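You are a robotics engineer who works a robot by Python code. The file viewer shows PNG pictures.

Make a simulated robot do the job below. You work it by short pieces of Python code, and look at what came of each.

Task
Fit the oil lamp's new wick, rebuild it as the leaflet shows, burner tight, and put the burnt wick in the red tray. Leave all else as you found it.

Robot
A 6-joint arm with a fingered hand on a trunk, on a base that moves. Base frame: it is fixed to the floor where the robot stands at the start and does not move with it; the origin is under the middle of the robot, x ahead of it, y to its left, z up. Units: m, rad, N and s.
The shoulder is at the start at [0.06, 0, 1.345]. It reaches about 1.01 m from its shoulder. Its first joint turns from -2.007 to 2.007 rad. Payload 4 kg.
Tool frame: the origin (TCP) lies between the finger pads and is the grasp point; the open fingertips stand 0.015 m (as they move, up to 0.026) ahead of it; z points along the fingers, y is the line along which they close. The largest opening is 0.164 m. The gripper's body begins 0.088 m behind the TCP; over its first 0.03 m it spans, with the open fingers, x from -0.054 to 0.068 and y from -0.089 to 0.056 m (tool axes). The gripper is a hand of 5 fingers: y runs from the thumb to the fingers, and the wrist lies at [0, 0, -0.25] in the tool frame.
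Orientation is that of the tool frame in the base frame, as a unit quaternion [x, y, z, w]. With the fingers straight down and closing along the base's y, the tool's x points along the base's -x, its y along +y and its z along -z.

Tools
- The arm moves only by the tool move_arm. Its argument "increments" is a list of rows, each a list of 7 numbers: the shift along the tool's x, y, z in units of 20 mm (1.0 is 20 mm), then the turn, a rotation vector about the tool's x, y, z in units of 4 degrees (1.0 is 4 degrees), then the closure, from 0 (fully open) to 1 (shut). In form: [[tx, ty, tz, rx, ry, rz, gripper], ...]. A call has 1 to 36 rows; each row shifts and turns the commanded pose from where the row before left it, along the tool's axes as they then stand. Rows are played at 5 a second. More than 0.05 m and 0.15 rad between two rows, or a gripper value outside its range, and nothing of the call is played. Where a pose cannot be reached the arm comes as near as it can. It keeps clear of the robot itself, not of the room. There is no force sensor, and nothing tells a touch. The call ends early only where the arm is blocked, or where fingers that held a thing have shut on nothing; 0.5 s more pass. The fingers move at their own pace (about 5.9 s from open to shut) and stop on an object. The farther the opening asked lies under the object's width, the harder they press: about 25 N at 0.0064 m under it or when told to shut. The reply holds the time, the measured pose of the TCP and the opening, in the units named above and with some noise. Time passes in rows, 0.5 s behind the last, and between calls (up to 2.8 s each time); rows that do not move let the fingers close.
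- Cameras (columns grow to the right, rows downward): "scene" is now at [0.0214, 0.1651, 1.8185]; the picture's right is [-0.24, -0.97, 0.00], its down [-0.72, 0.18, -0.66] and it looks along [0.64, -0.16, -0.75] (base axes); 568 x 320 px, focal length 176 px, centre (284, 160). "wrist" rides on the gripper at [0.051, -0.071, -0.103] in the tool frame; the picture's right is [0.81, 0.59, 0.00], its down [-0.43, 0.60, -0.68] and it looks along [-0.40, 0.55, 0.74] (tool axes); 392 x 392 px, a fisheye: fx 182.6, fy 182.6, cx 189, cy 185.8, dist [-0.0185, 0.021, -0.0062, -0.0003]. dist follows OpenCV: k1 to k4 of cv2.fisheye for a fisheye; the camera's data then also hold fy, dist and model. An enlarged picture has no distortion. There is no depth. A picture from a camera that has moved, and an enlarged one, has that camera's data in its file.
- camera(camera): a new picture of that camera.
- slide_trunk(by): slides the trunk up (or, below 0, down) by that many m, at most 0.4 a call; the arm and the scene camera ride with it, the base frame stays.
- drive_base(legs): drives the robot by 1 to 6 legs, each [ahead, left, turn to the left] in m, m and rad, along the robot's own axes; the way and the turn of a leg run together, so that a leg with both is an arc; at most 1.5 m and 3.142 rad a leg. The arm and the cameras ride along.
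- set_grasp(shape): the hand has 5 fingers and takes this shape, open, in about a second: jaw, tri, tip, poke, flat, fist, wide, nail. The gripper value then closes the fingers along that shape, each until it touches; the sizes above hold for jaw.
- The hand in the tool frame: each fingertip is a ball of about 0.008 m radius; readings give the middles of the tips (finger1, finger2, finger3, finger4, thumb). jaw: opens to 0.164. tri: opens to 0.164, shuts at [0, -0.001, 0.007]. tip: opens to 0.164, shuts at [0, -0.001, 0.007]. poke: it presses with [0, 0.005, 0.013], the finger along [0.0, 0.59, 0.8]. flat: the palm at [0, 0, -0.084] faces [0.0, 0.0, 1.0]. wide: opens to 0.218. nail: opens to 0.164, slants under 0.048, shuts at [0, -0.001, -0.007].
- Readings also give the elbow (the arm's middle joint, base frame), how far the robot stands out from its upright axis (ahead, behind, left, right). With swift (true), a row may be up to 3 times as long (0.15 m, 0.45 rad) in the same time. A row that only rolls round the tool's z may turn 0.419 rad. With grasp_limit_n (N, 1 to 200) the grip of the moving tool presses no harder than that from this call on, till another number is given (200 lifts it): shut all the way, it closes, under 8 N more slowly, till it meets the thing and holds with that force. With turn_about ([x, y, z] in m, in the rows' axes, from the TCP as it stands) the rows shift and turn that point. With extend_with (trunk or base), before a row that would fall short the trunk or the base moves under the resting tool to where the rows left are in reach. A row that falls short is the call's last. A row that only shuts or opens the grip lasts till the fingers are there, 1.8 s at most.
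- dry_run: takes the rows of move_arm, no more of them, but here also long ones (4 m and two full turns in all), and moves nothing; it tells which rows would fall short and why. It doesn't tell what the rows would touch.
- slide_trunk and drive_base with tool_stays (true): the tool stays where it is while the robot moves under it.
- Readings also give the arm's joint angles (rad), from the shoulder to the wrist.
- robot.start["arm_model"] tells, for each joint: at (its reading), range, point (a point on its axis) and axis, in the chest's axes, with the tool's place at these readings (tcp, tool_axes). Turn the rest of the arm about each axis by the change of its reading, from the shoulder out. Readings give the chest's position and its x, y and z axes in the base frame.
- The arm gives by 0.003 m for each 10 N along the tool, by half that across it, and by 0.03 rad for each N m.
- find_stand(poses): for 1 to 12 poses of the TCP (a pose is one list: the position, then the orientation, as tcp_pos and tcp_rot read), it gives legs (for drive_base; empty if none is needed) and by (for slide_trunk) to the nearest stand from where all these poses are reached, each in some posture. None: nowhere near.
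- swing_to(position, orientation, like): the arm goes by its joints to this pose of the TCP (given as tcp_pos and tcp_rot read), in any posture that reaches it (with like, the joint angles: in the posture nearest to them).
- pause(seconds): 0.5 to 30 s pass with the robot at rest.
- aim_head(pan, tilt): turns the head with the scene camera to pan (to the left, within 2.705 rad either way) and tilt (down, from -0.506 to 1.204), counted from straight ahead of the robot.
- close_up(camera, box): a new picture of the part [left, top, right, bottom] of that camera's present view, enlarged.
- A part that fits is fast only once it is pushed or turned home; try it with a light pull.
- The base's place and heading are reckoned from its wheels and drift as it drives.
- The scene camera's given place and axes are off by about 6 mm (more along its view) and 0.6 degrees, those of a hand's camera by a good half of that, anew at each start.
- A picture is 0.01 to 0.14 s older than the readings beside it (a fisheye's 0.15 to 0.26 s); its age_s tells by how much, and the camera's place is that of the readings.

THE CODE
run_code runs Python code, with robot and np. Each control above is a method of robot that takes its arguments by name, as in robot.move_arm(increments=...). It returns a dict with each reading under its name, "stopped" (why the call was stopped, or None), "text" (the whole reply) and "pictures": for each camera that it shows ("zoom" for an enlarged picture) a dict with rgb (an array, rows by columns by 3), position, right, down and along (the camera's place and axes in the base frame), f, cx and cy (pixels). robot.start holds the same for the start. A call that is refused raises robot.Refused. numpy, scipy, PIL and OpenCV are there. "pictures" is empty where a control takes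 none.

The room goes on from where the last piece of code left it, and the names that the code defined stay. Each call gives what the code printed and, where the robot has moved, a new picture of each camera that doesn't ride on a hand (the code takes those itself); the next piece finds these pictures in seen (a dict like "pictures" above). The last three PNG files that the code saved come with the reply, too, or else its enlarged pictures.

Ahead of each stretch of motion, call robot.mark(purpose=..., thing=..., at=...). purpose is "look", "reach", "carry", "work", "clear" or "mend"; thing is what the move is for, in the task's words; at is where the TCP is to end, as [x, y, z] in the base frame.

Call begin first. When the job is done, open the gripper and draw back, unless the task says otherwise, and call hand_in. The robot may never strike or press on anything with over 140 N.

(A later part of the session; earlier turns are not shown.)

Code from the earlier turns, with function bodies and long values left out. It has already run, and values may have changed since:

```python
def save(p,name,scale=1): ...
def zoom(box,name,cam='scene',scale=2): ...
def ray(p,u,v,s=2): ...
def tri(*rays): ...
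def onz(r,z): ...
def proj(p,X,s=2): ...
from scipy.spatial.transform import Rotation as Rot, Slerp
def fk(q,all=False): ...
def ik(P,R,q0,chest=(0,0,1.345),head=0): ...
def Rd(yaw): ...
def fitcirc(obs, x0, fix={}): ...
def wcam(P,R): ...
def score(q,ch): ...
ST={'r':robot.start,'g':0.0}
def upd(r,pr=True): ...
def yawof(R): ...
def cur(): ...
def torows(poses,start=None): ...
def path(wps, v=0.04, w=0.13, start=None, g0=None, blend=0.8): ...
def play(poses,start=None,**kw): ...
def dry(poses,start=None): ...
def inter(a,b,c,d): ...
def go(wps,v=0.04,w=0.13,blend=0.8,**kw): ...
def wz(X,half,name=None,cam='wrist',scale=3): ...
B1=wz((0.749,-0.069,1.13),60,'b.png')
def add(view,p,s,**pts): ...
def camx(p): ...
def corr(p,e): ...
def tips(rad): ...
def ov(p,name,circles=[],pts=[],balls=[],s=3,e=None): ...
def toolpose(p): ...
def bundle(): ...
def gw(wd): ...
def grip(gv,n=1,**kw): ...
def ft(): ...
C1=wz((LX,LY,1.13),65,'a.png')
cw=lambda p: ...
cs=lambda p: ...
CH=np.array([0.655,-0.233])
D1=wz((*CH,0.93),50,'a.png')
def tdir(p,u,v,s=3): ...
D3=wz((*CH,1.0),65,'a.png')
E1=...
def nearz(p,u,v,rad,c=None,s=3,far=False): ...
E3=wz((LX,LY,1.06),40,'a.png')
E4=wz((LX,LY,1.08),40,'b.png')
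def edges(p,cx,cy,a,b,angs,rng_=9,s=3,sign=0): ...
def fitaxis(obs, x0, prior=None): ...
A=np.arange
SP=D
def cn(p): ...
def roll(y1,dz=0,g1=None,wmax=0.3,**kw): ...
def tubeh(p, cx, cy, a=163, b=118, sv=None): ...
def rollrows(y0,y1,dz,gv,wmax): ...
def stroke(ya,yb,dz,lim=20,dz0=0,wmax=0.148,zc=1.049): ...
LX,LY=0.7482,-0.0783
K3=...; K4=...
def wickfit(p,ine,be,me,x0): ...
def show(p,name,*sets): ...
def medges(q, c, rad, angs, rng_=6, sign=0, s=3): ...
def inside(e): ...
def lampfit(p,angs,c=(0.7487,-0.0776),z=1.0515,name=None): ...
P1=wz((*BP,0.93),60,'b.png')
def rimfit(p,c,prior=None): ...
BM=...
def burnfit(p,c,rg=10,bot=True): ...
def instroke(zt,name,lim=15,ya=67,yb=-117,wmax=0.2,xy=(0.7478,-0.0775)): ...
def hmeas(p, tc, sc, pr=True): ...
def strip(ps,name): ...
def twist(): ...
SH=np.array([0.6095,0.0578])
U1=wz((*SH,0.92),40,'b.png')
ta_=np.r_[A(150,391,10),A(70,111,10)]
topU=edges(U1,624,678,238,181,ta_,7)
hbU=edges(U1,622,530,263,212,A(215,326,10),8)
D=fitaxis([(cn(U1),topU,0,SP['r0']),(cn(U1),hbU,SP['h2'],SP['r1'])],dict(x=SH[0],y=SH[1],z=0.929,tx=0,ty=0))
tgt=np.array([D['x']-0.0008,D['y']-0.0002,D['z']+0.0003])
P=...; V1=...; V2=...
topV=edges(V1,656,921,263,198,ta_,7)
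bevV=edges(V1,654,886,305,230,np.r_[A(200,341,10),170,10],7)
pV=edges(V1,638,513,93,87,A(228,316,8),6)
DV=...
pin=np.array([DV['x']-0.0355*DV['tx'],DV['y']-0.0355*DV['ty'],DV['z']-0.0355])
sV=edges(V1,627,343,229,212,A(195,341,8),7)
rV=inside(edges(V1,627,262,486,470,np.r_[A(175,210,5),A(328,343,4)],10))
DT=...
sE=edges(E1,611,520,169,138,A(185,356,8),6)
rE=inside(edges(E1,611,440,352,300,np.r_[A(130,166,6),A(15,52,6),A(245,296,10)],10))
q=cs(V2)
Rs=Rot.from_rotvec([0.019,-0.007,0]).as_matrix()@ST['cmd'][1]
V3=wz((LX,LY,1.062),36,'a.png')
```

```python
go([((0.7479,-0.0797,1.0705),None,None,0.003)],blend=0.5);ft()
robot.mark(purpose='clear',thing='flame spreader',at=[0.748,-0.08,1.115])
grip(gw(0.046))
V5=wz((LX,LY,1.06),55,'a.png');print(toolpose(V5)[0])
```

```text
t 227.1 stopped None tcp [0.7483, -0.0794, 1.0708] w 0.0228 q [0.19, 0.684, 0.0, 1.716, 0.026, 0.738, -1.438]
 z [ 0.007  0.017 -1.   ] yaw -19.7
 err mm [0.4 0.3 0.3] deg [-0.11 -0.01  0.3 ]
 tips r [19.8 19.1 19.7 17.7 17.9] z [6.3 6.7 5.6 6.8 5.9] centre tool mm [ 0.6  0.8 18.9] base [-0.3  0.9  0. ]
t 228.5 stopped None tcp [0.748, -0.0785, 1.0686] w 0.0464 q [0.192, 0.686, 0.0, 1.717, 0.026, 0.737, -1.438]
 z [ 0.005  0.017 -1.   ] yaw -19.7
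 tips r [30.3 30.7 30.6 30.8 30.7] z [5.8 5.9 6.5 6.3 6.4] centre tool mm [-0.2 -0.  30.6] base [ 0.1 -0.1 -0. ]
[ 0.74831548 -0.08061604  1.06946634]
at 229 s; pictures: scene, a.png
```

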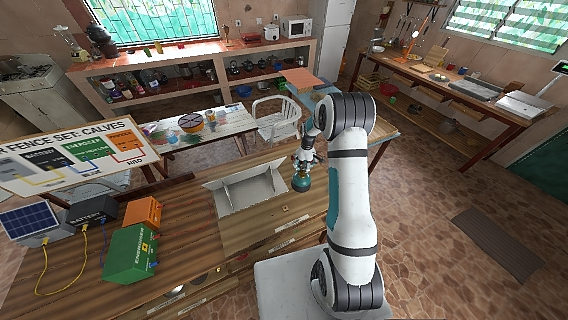

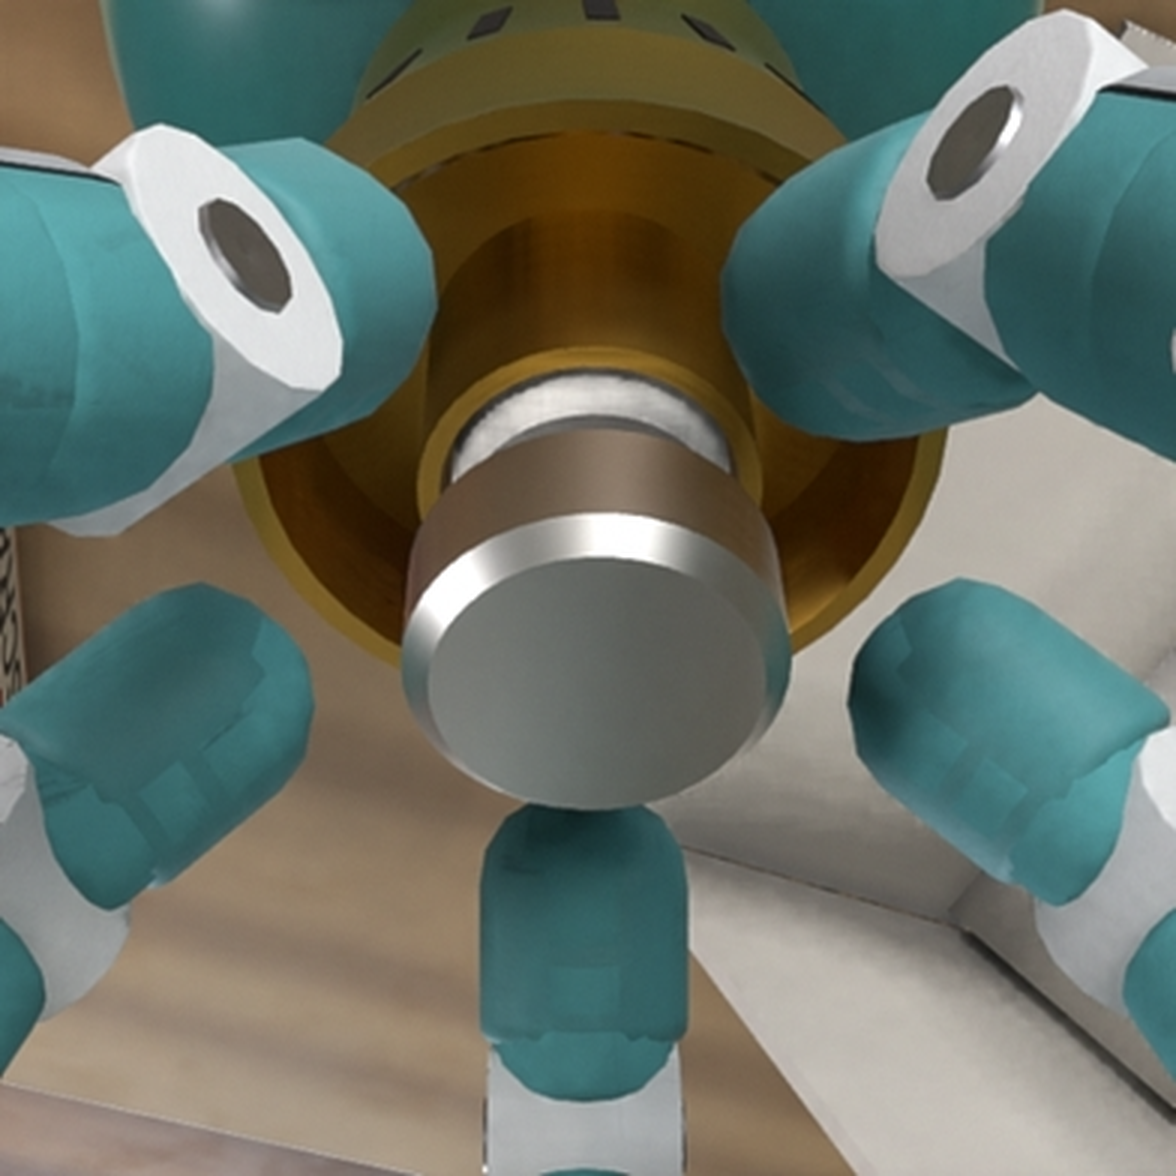

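```python
topW=edges(V5,597,683,169,126,ta_,6);hbW=edges(V5,594,575,184,148,A(205,336,10),6)
D1_=fitaxis([(cw(V5),topW,0,SP['r0']),(cw(V5),hbW,SP['h2'],SP['r1'])],dict(x=LX,y=LY,z=1.072,tx=0,ty=0))
sW=edges(V5,590,492,173,145,A(185,356,8),6);rW=inside(edges(V5,590,403,358,305,np.r_[A(130,166,6),A(10,52,6),A(245,296,10)],10))
D2_=fitaxis([(cw(V5),sW,0,0.0139),(cw(V5),rW,-BM['hs'],0.030)],dict(x=LX,y=LY,z=1.049,tx=0,ty=0),dict(tx=(0,.002),ty=(0,.002)));print('height over sleeve',D1_['z']-D2_['z'],'was 0.0227')
show(V5,'a.png',topW,hbW,sW,rW)
cT=edges(D3,595,958,213,158,A(0,360,15),6);cB=edges(D3,586,312,139,143,A(205,336,10),6)
show(D3,'b.png',cT,cB)
CM=fitaxis([(cw(D3),cT,0,'rt'),(cw(D3),cB,'hb','rb')],dict(x=CH[0],y=CH[1],z=1.068,tx=0,ty=0,rt=.018,hb=-.176,rb=.024),dict(tx=(0,.001),ty=(0,.001),hb=(-0.176,0.0005)))
```

```text
{'x': 0.7494, 'y': -0.0785, 'z': 1.0716, 'tx': -0.0028, 'ty': -0.0047} rms 1.25
{'x': 0.7486, 'y': -0.0791, 'z': 1.0491, 'tx': 0.0011, 'ty': -0.0011} rms 0.32
height over sleeve 0.02250237163593516 was 0.0227
{'x': 0.6561, 'y': -0.2315, 'z': 1.0588, 'tx': 0.001, 'ty': 0.0002, 'rt': 0.0192, 'hb': -0.176, 'rb': 0.0262} rms 0.72
at 229 s; pictures: a.png, b.png
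```

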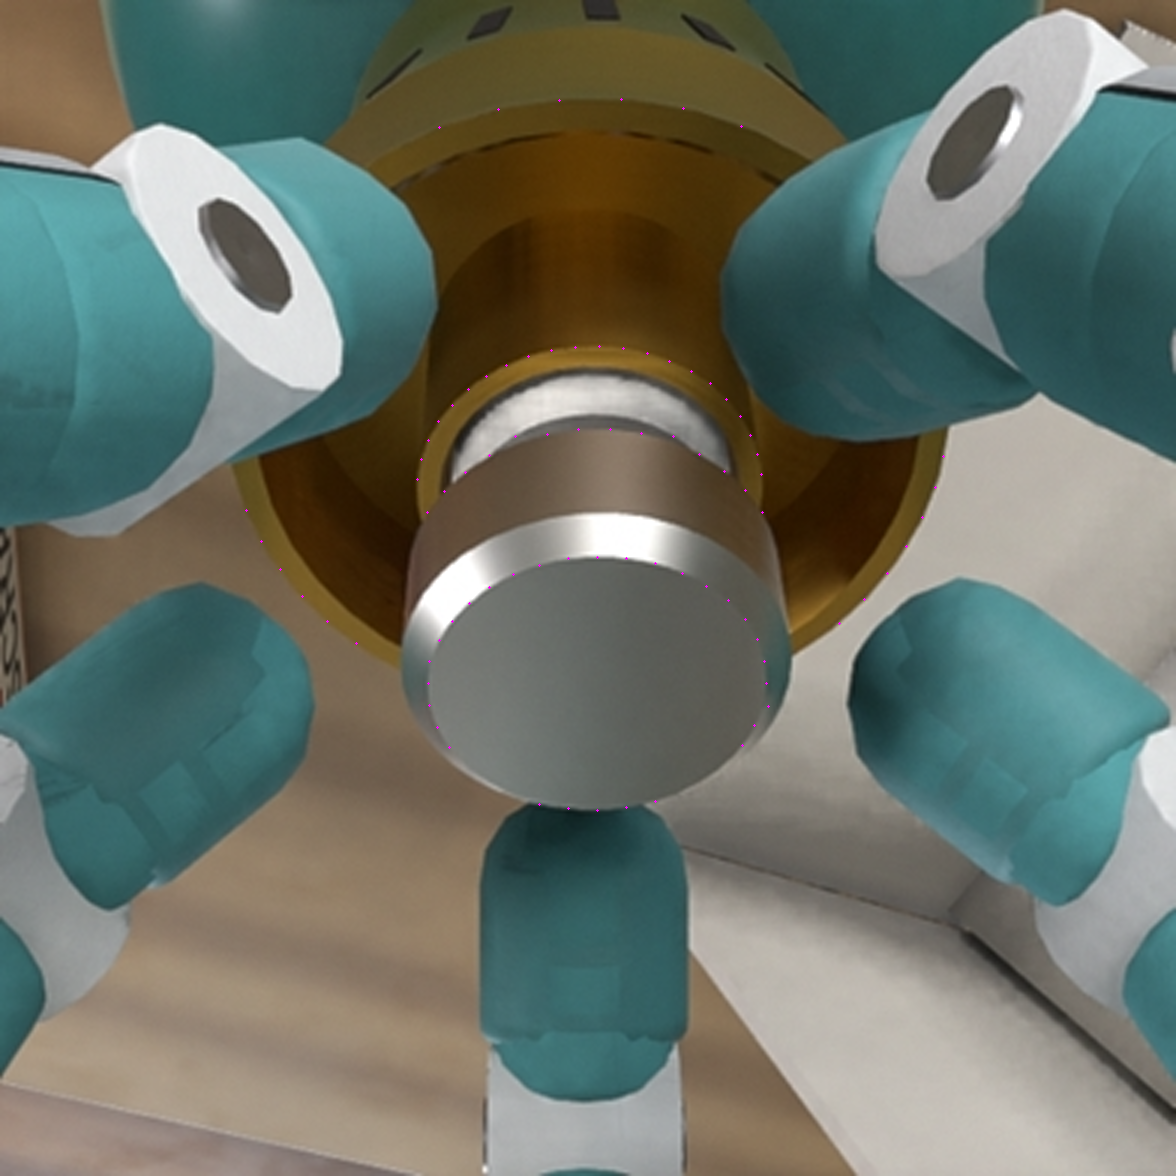

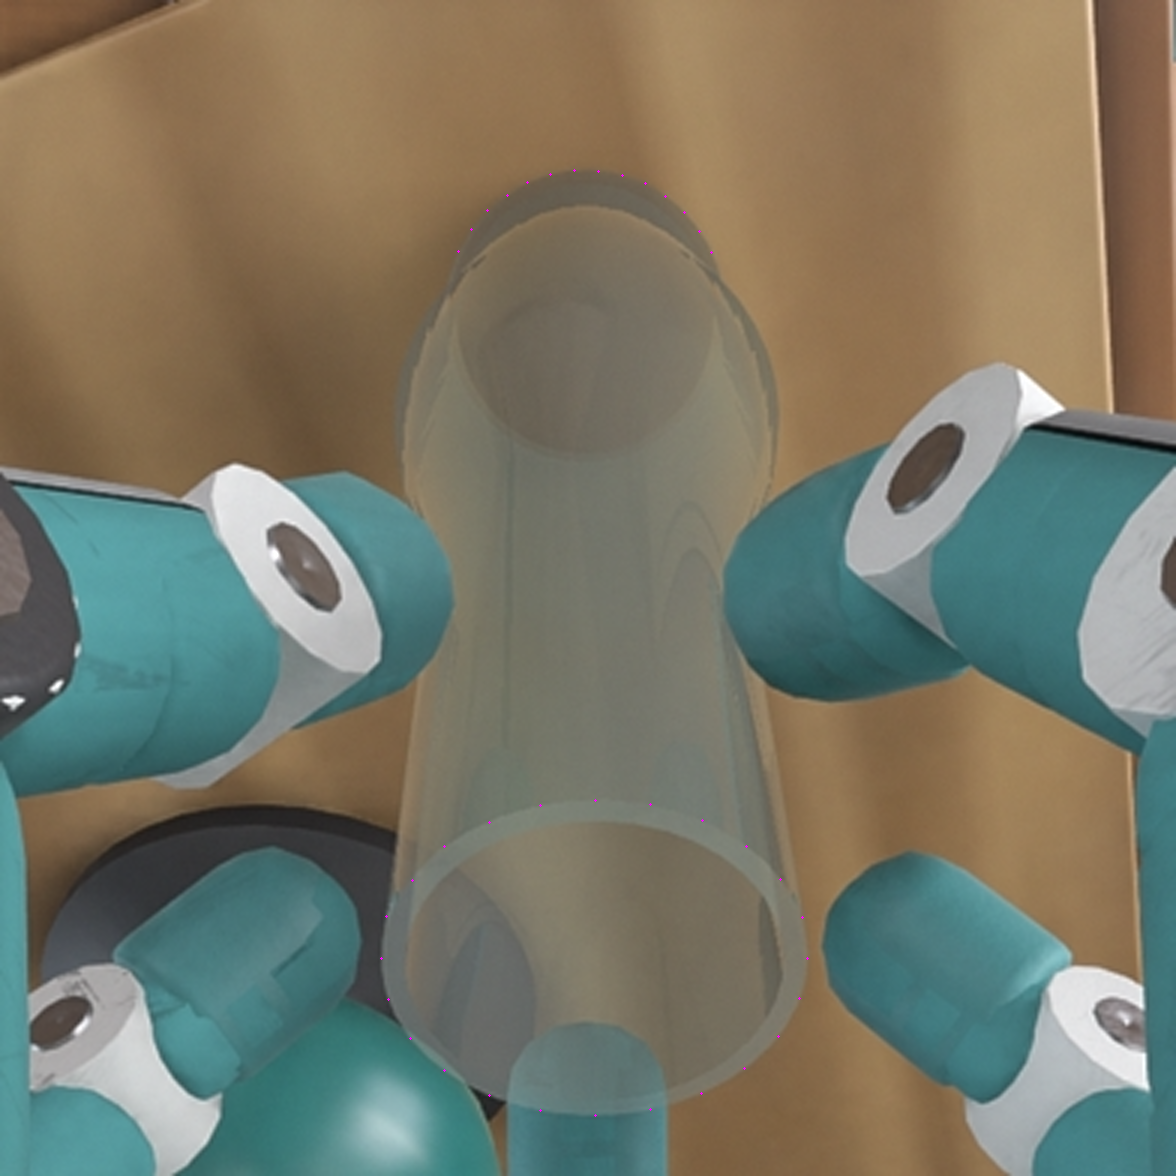

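```python
print(tdir(D1,597,1123),tdir(D3,595,800),tdir(C1,600,858),tdir(D1,597,334),tdir(D3,586,170))
CP=np.array([0.6557,-0.2347])
robot.mark(purpose='reach',thing='chimney',at=[0.656,-0.235,1.046])
go([((0.7479,-0.0800,1.115),Rd(-18),None,0.016),((*CP,1.115),Rd(30),gw(0.056)),((*CP,1.046),None,None,0.015)],v=0.035);ft()
W1=wz((*CP,1.0),68,'a.png');W2=wz((0.71,-0.15,0.99),28,'b.png','scene');print(toolpose(W1)[0])
```

```text
[ 0.005  -0.1234] [ 0.0122 -0.1241] [ 0.0084 -0.0751] [ 0.005  -0.5797] [ 0.0057 -0.5807]
t 232.6 stopped None tcp [0.6574, -0.2351, 1.0466] w 0.0555 q [0.513, 0.67, 0.0, 1.831, 0.005, 0.642, -2.615]
 z [-0.001  0.004 -1.   ] yaw 30.1
 err mm [ 1.7 -0.4  0.6] deg [0.22 0.06 0.13]
 tips r [35.5 35.3 36.2 35.2 34.9] z [5.9 6.3 6.2 6.7 5.7] centre tool mm [-0.1  0.5 35.4] base [-0.2  0.5  0. ]
[ 0.65729376 -0.23516441  1.04594486]
at 233 s; pictures: scene, a.png, b.png
```

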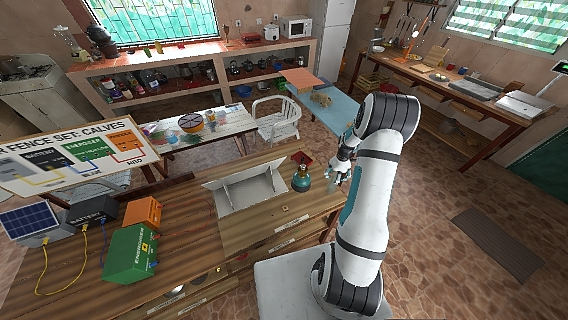

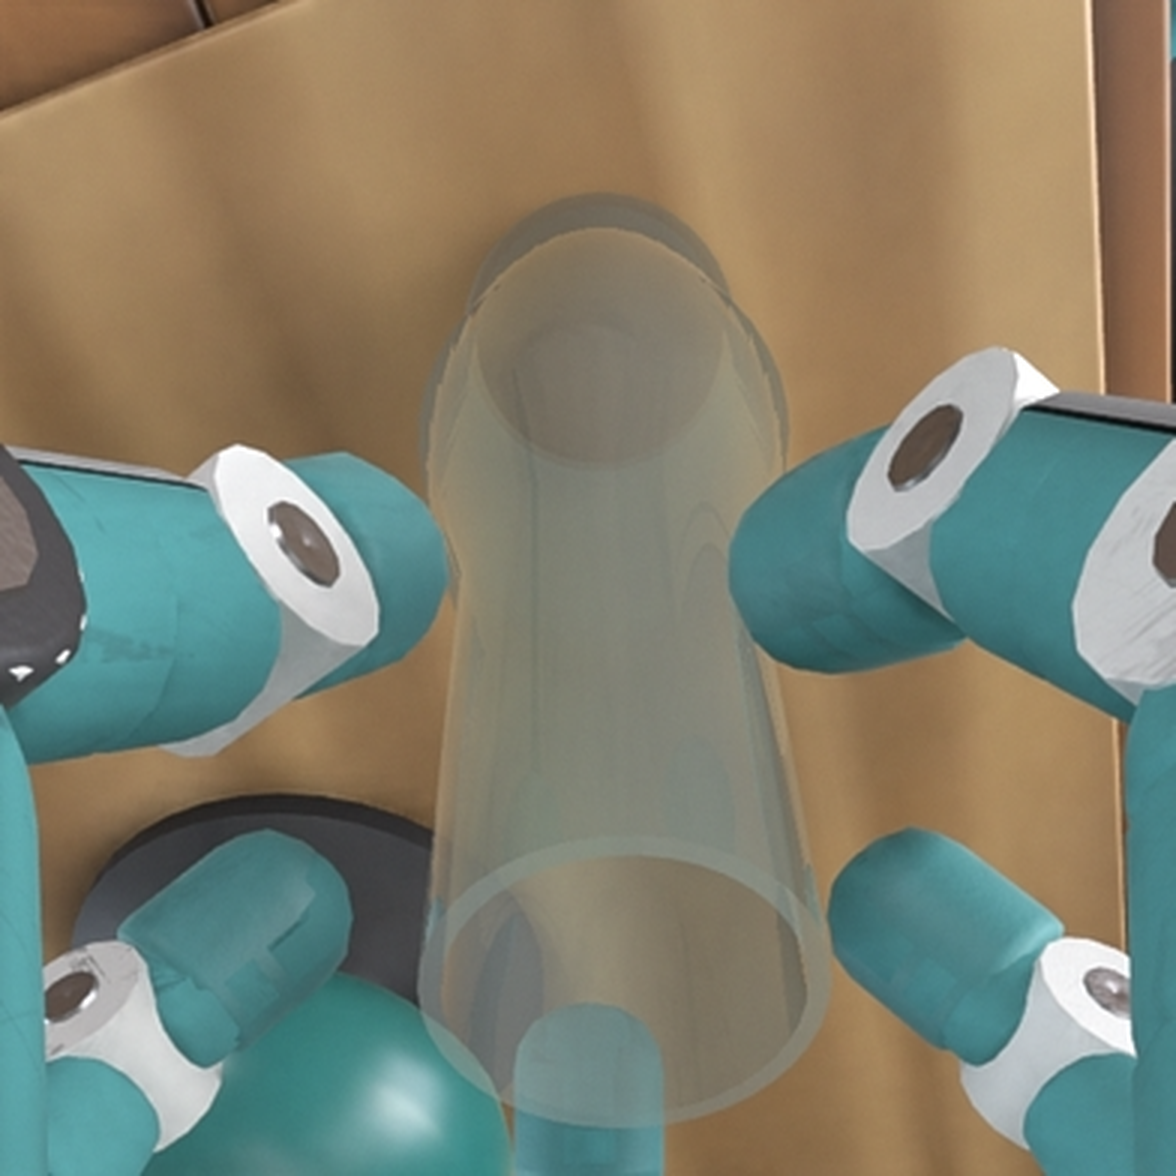

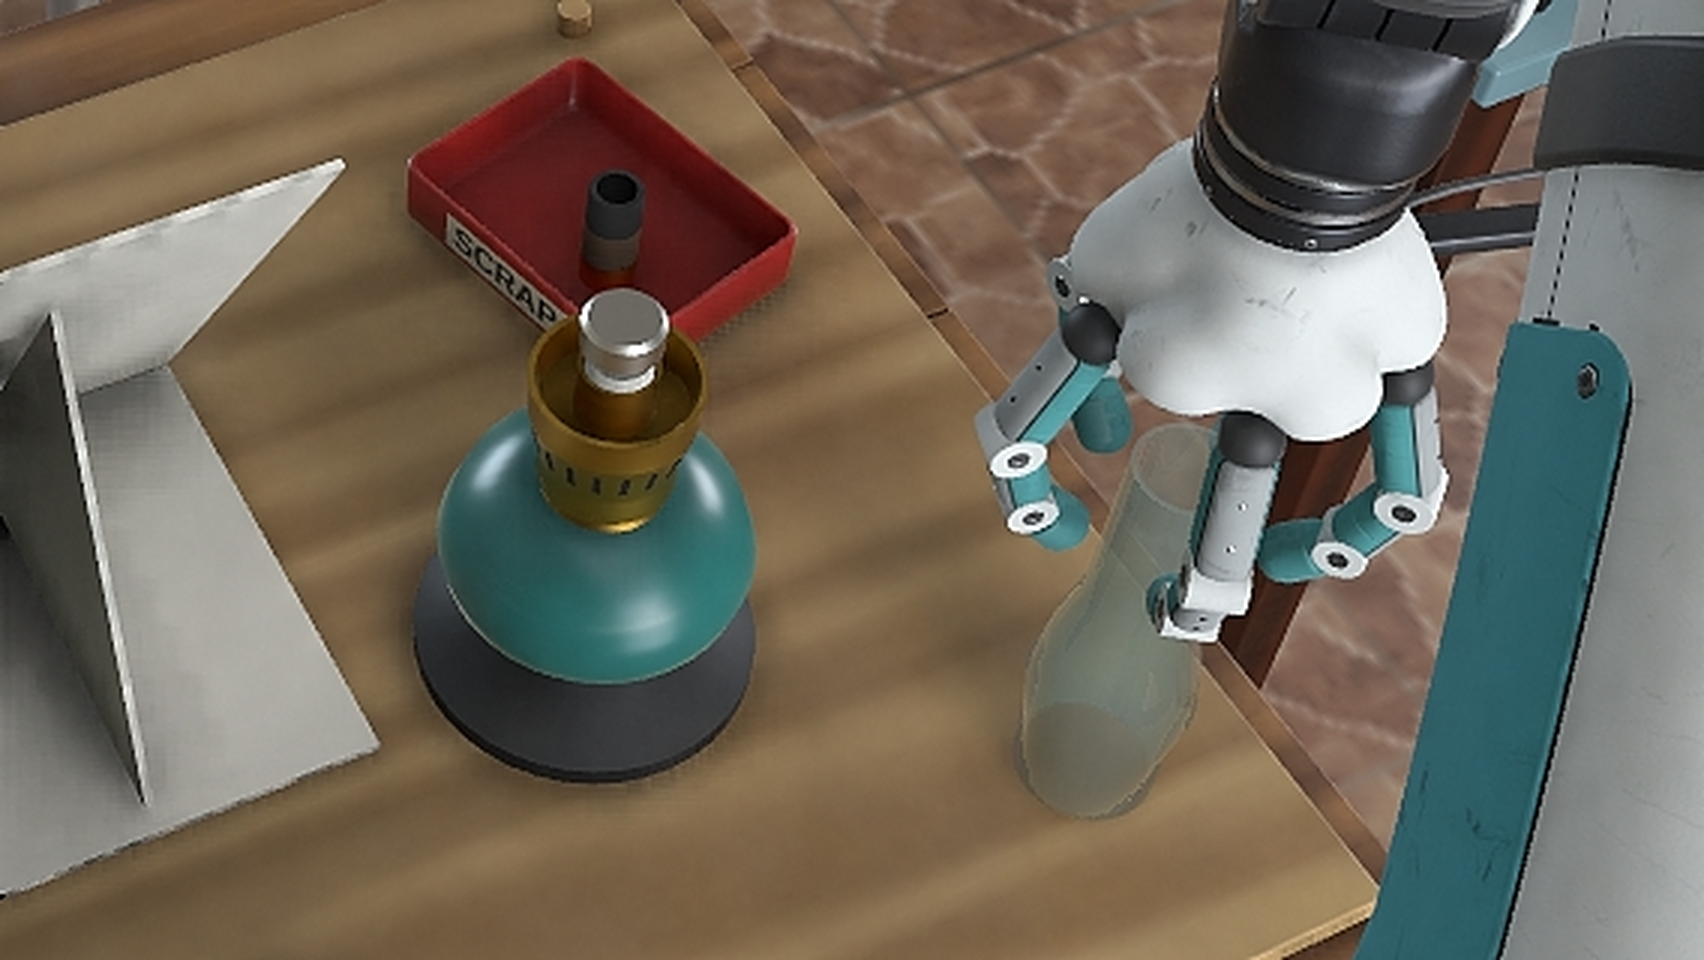

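```python
cT=edges(W1,625,981,206,147,A(0,360,15),6);cB=edges(W1,599,331,135,139,A(205,336,10),6)
P=ST['cmd'][0]
CM=fitaxis([(cn(W1),cT,0,'rt'),(cn(W1),cB,'hb','rb')],dict(x=CH[0],y=CH[1],z=1.063,tx=0,ty=0,rt=.018,hb=-.170,rb=.025),dict(tx=(-0.001,.001),ty=(0.003,.001),hb=(-0.170,0.0001)))
print(P,CM['z']+CM['hb'])
c1=inside(edges(C1,599,1020,226,162,A(150,391,10),7))
D=fitaxis([(cw(C1),c1,0,CM['rt'])],dict(x=LX,y=LY,z=1.197,tx=0,ty=0),dict(tx=(0,.001),ty=(0,.001)))
b1=edges(B1,603,822,174,159,A(0,360,15),6)
D=fitaxis([(cw(B1),b1,0,CM['rt'])],dict(x=LX,y=LY,z=1.197,tx=0,ty=0),dict(tx=(0,.001),ty=(0,.001)))
print('wick slip',tdir(K3,603,927),tdir(K4,607,1168),'spreader slip',tdir(E3,622,940),tdir(E4,636,1155))
# gallery floor from the burner picture
print('floor under rim',nearz(cn(P1),595,417,0.0139,(BM['x'],BM['y']))-BM['z'],'inner rim r',fitcirc([(cn(P1),3,[(245,621),(944,621),(595,358),(595,900)])],[BM['x'],BM['y'],BM['z'],.027],{2:BM['z']}))
```

```text
{'x': 0.6528, 'y': -0.2333, 'z': 1.0625, 'tx': -0.001, 'ty': 0.0033, 'rt': 0.0185, 'hb': -0.17, 'rb': 0.0252} rms 0.85
[ 0.6557 -0.2347  1.046 ] 0.8925304900193161
{'x': 0.7491, 'y': -0.0803, 'z': 1.1994, 'tx': -0.0002, 'ty': -0.0003} rms 2.49
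{'x': 0.7478, 'y': -0.0777, 'z': 1.1976, 'tx': -0.0, 'ty': 0.0003} rms 1.76
wick slip [0.0198 0.0552] [0.0213 0.0551] spreader slip [0.0132 0.0274] [0.0131 0.0269]
floor under rim -0.014988813701125703 inner rim r (array([ 0.5992, -0.0765,  0.9405,  0.0275]), 0.0001)
at 233 s; pictures: none, as the robot has not moved
```

```python
go([((CM['x'],CM['y'],1.0435),None,gw(0.047))],blend=0)
grip(1,grasp_limit_n=15)
W3=wz((*CP,1.0),68,None)
robot.mark(purpose='carry',thing='chimney',at=[0.748,-0.079,1.177])
P=ST['cmd'][0]
if 0.027<ST['r']['grip_width']<0.04:
    go([((P[0],P[1],1.065),None,None,0.012),((P[0]+0.004,P[1]+0.005,1.18),None,None),((0.695,-0.17,1.252),None,None),((0.7478,-0.079,1.252),None,None),((0.7478,-0.079,1.237),None,None,0.008)],v=0.033);ft()
    X1=wz((LX,LY,1.17),72,'a.png');X1b=wz((LX,LY,1.07),30,'b.png');X2=wz((LX,LY,1.09),14,'c.png','scene');print(toolpose(X1)[0])
```

```text
t 233.4 stopped None tcp [0.6542, -0.2345, 1.0428] w 0.0508 q [0.517, 0.668, 0.0, 1.843, 0.005, 0.63, -2.618]
 z [-0.001  0.004 -1.   ] yaw 30.1
 err mm [ 1.4 -1.2 -0.7] deg [0.22 0.06 0.13]
t 235.4 stopped None tcp [0.6541, -0.234, 1.0435] w 0.0315 q [0.515, 0.667, 0.0, 1.845, 0.005, 0.632, -2.615]
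 z [-0.001  0.004 -1.   ] yaw 30.0
 tips r [22.4 22.9 22.4 24.3 23.8] z [6.3 6.1 6.7 6.7 7.4] centre tool mm [-0.6 -0.6 23.2] base [ 0.8 -0.2  0. ]
t 239.6 stopped None tcp [0.7484, -0.0791, 1.2372] w 0.0316 q [0.185, 0.429, 0.0, 1.649, 0.003, 1.065, -2.285]
 z [-0.001  0.004 -1.   ] yaw 30.1
 err mm [ 0.6 -0.1  0.2] deg [0.22 0.06 0.13]
 tips r [22.4 24.  22.9 24.3 23.8] z [6.3 5.6 6.  6.7 7.4] centre tool mm [-0.5 -0.1 23.5] base [0.5 0.1 0. ]
[ 0.74763979 -0.07884044  1.23746332]
at 240 s; pictures: scene, a.png, b.png, c.png
```

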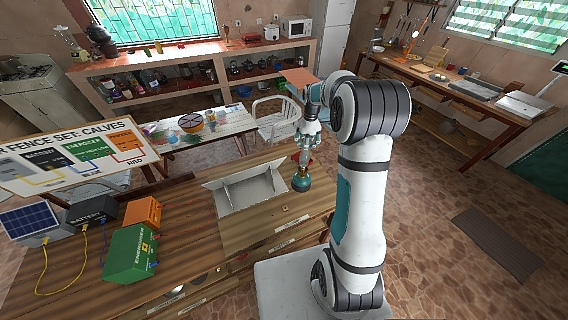

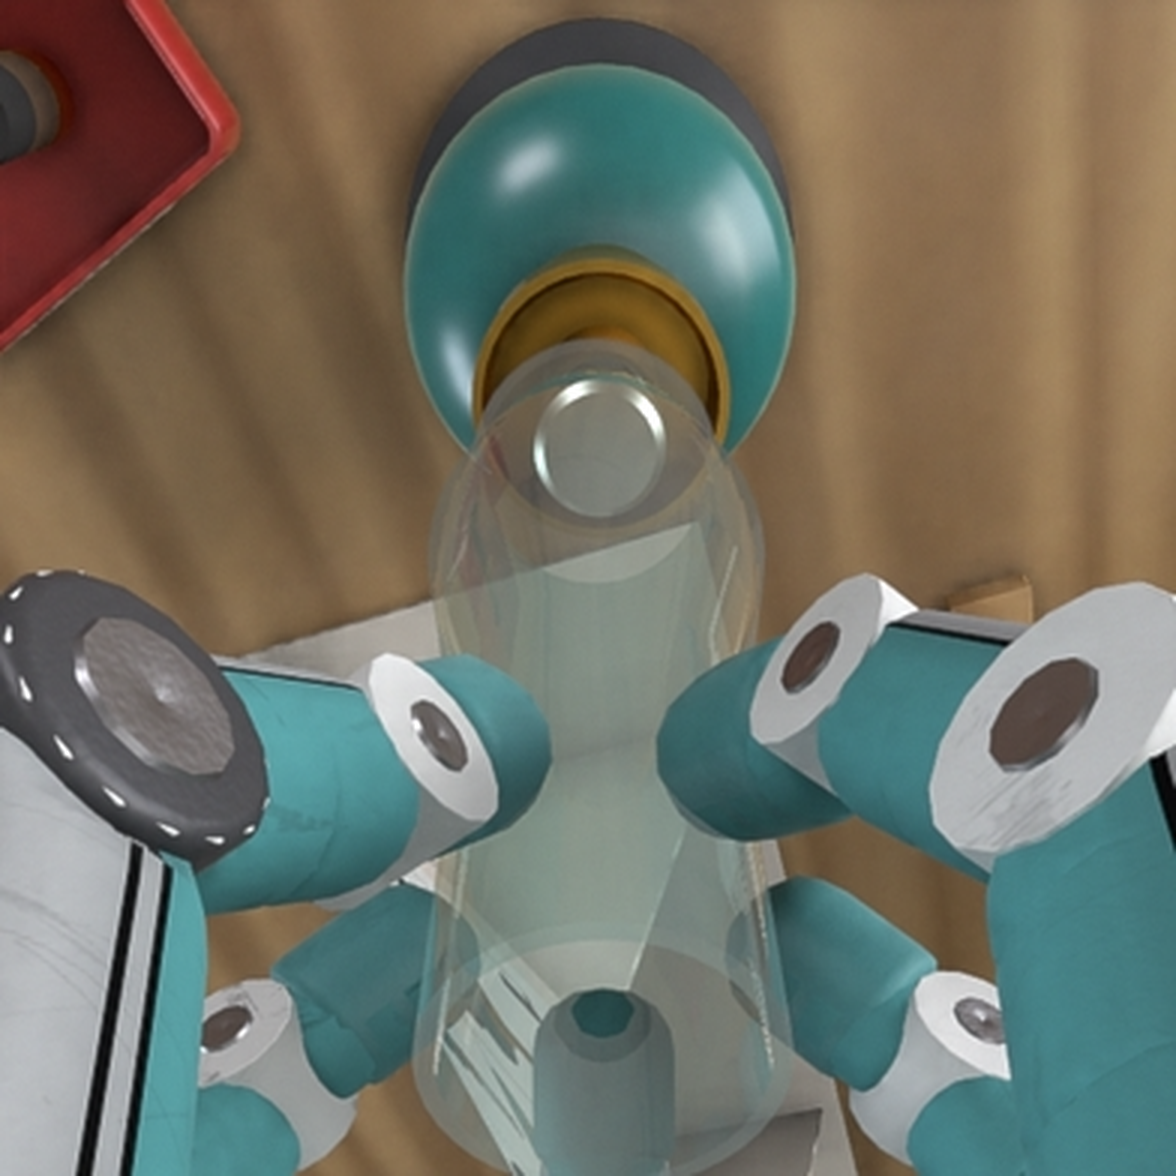

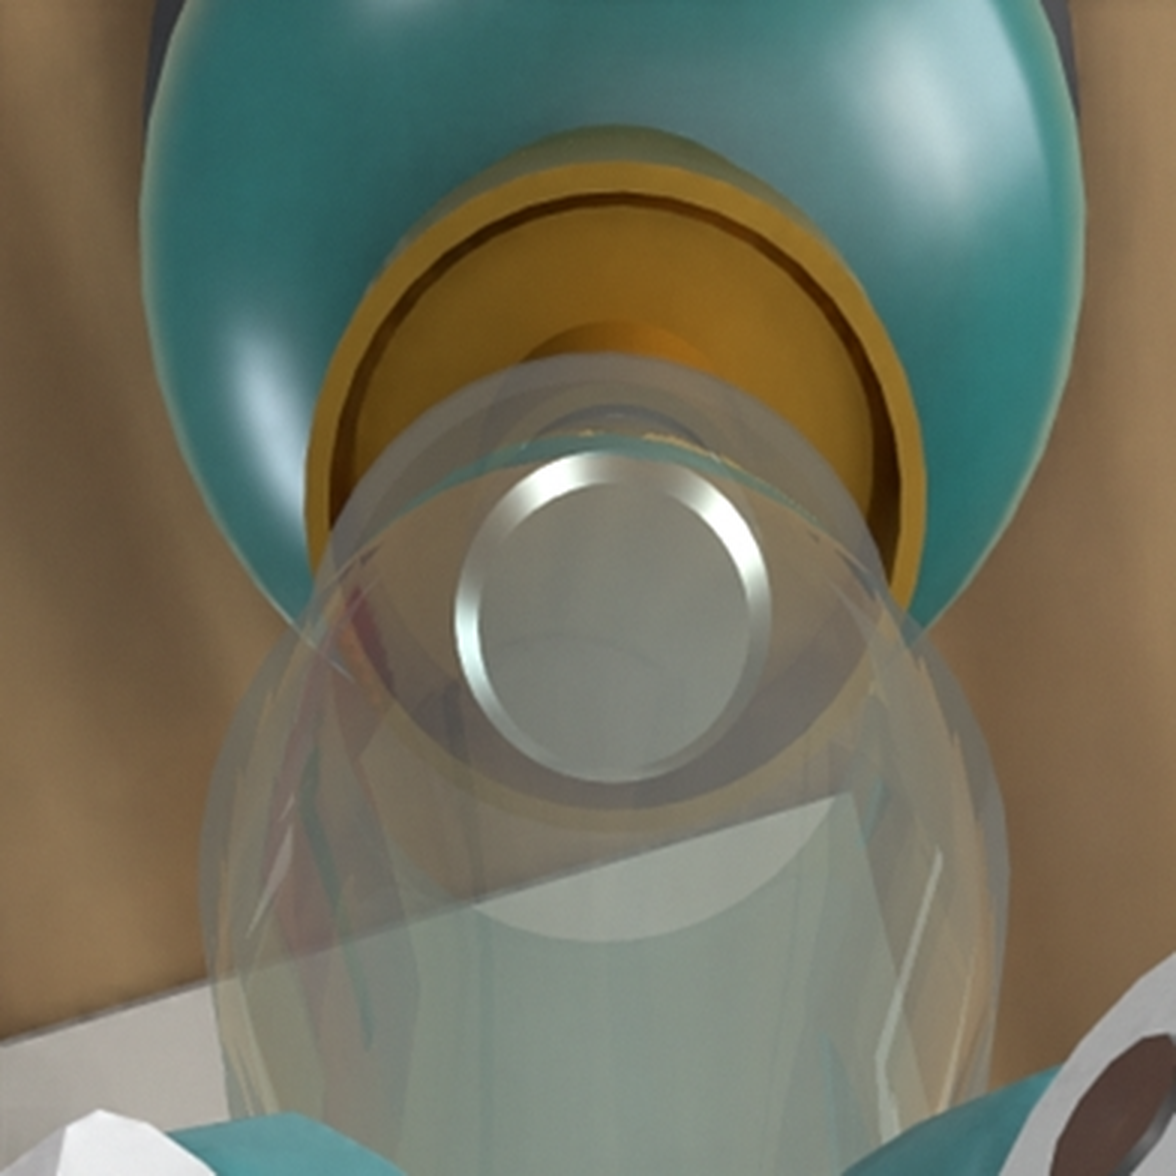

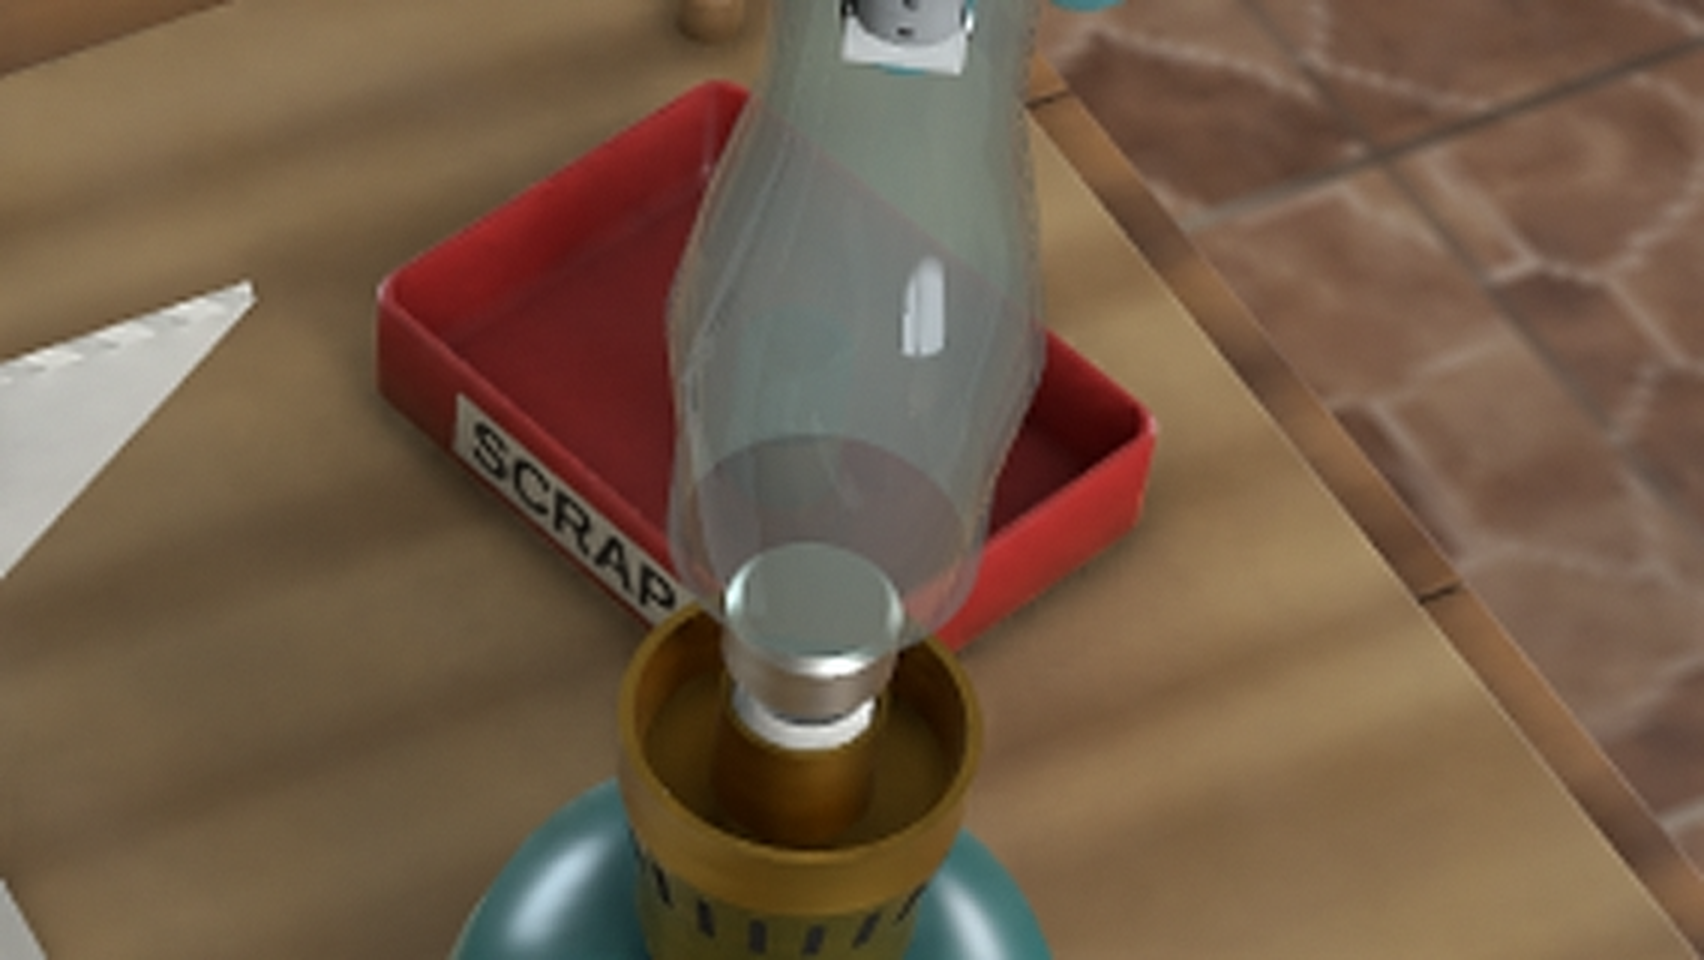

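```python
cT=inside(edges(X1,602,1052,190,131,np.r_[A(150,391,10)],7));cB=edges(X1b,606,657,297,307,A(208,333,8),8)
gR=edges(X1b,615,496,311,337,A(170,381,10),7)
show(X1b,'a.png',cB,gR)
DC=fitaxis([(cn(X1),cT,0,CM['rt']),(cn(X1b),cB,-0.170,CM['rb'])],dict(x=LX,y=LY,z=1.256,tx=0,ty=0),dict(z=(1.2565,0.001)))
cb=np.array([DC['x']-0.17*DC['tx'],DC['y']-0.17*DC['ty'],DC['z']-0.17]);print('bottom',cb.round(4))
print('gallery',fitcirc([(cn(X1b),3,gR)],[LX,LY,1.042,.03],{2:1.042}))
q=cs(X2);e1=edges(X2,824,545,158,115,np.r_[A(120,200,10),A(0,61,10)],8);e2=edges(X2,800,726,183,138,A(0,200,10),8)
print('scene',fitcirc([(q,3,e1)],[LX,LY,cb[2],.025],{2:cb[2]}),fitcirc([(q,3,e2)],[LX,LY,1.042,.03],{2:1.042}))
print(ST['cmd'][0])
```

```text
{'x': 0.7483, 'y': -0.0792, 'z': 1.2569, 'tx': -0.0065, 'ty': -0.0053} rms 1.64
bottom [ 0.7494 -0.0783  1.0869]
gallery (array([ 0.7481, -0.0782,  1.042 ,  0.03  ]), 0.0003)
scene (array([ 0.7495, -0.0795,  1.0869,  0.0252]), 0.0011) (array([ 0.7501, -0.0797,  1.042 ,  0.03  ]), 0.0012)
[ 0.7478 -0.079   1.237 ]
at 240 s; pictures: a.png
```

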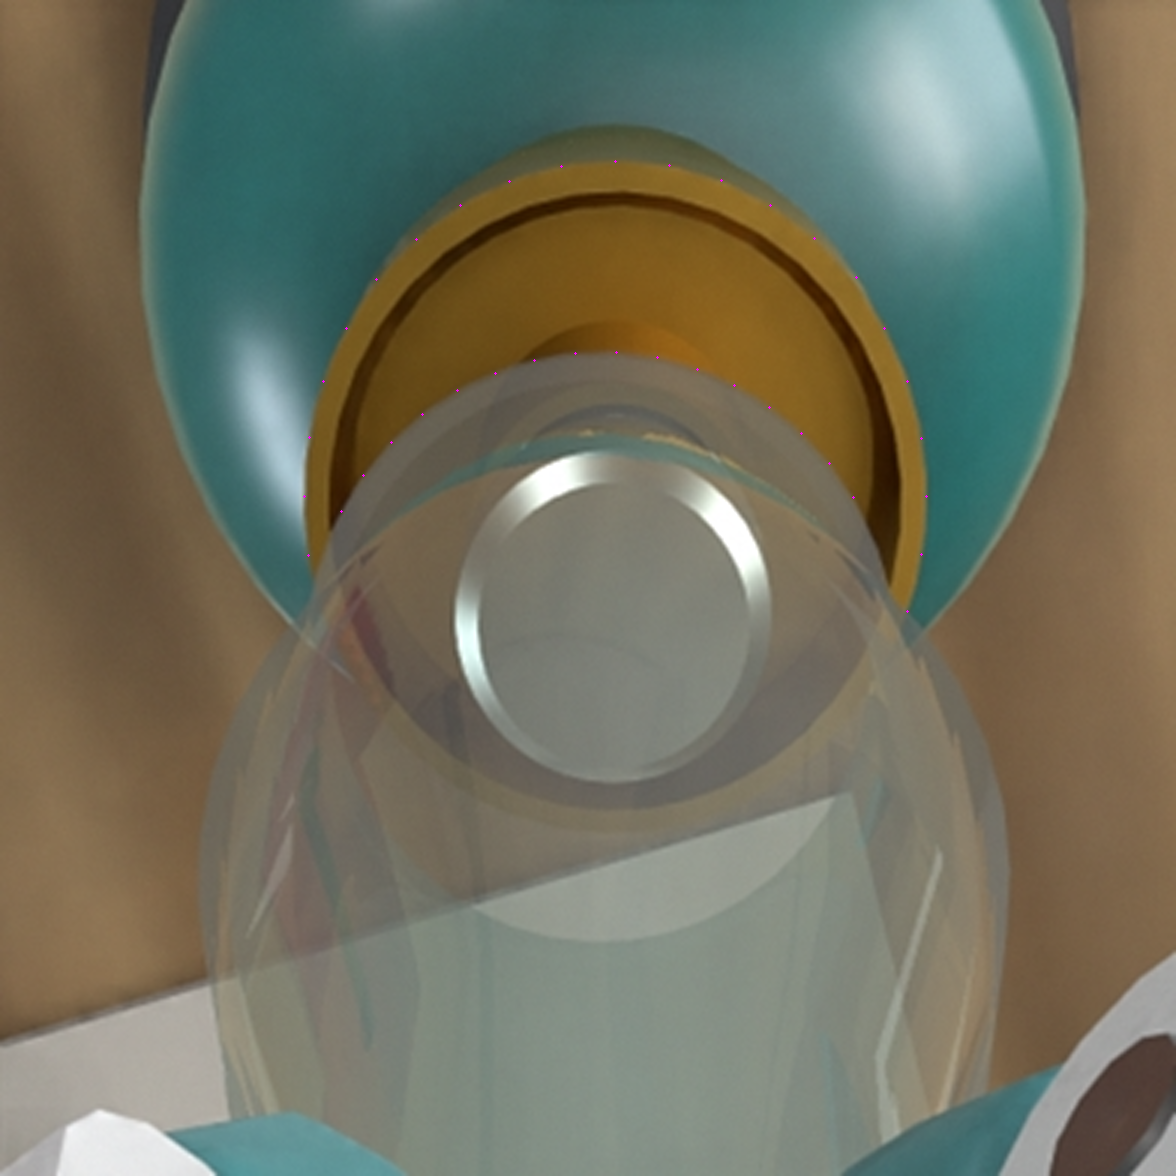

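```python
Rc=Rot.from_rotvec([-0.007,0.0055,0]).as_matrix()@ST['cmd'][1]
go([((0.7474,-0.078,1.20),Rc,None,0.008),((0.7474,-0.078,1.186),None,None,0.004)],blend=0.6);ft()
def chpics(n1,n2):
    a=robot.close_up(camera='wrist',box=[120,60,260,215])['pictures']['zoom'];a['cmd']=ST['cmd'];save(a,n1,3)
    b=robot.close_up(camera='scene',box=[268,150,338,194])['pictures']['zoom'];save(b,n2,3);return a,b
Y1,Y2=chpics('a.png','b.png');print(toolpose(Y1)[0])
```

```text
t 242.0 stopped None tcp [0.7479, -0.0791, 1.1867] w 0.0318 q [0.18, 0.494, 0.0, 1.688, -0.007, 0.962, -2.272]
 z [-0.007 -0.006 -1.   ] yaw 30.2
 err mm [ 0.5 -1.1  0.7] deg [0.06 0.07 0.16]
 tips r [22.4 24.  22.9 24.4 23.8] z [6.3 5.6 6.  6.1 7.4] centre tool mm [-0.5 -0.1 23.5] base [ 0.5  0.1 -0. ]
[ 0.74892212 -0.07952618  1.18570178]
at 242 s; pictures: scene, a.png, b.png
```

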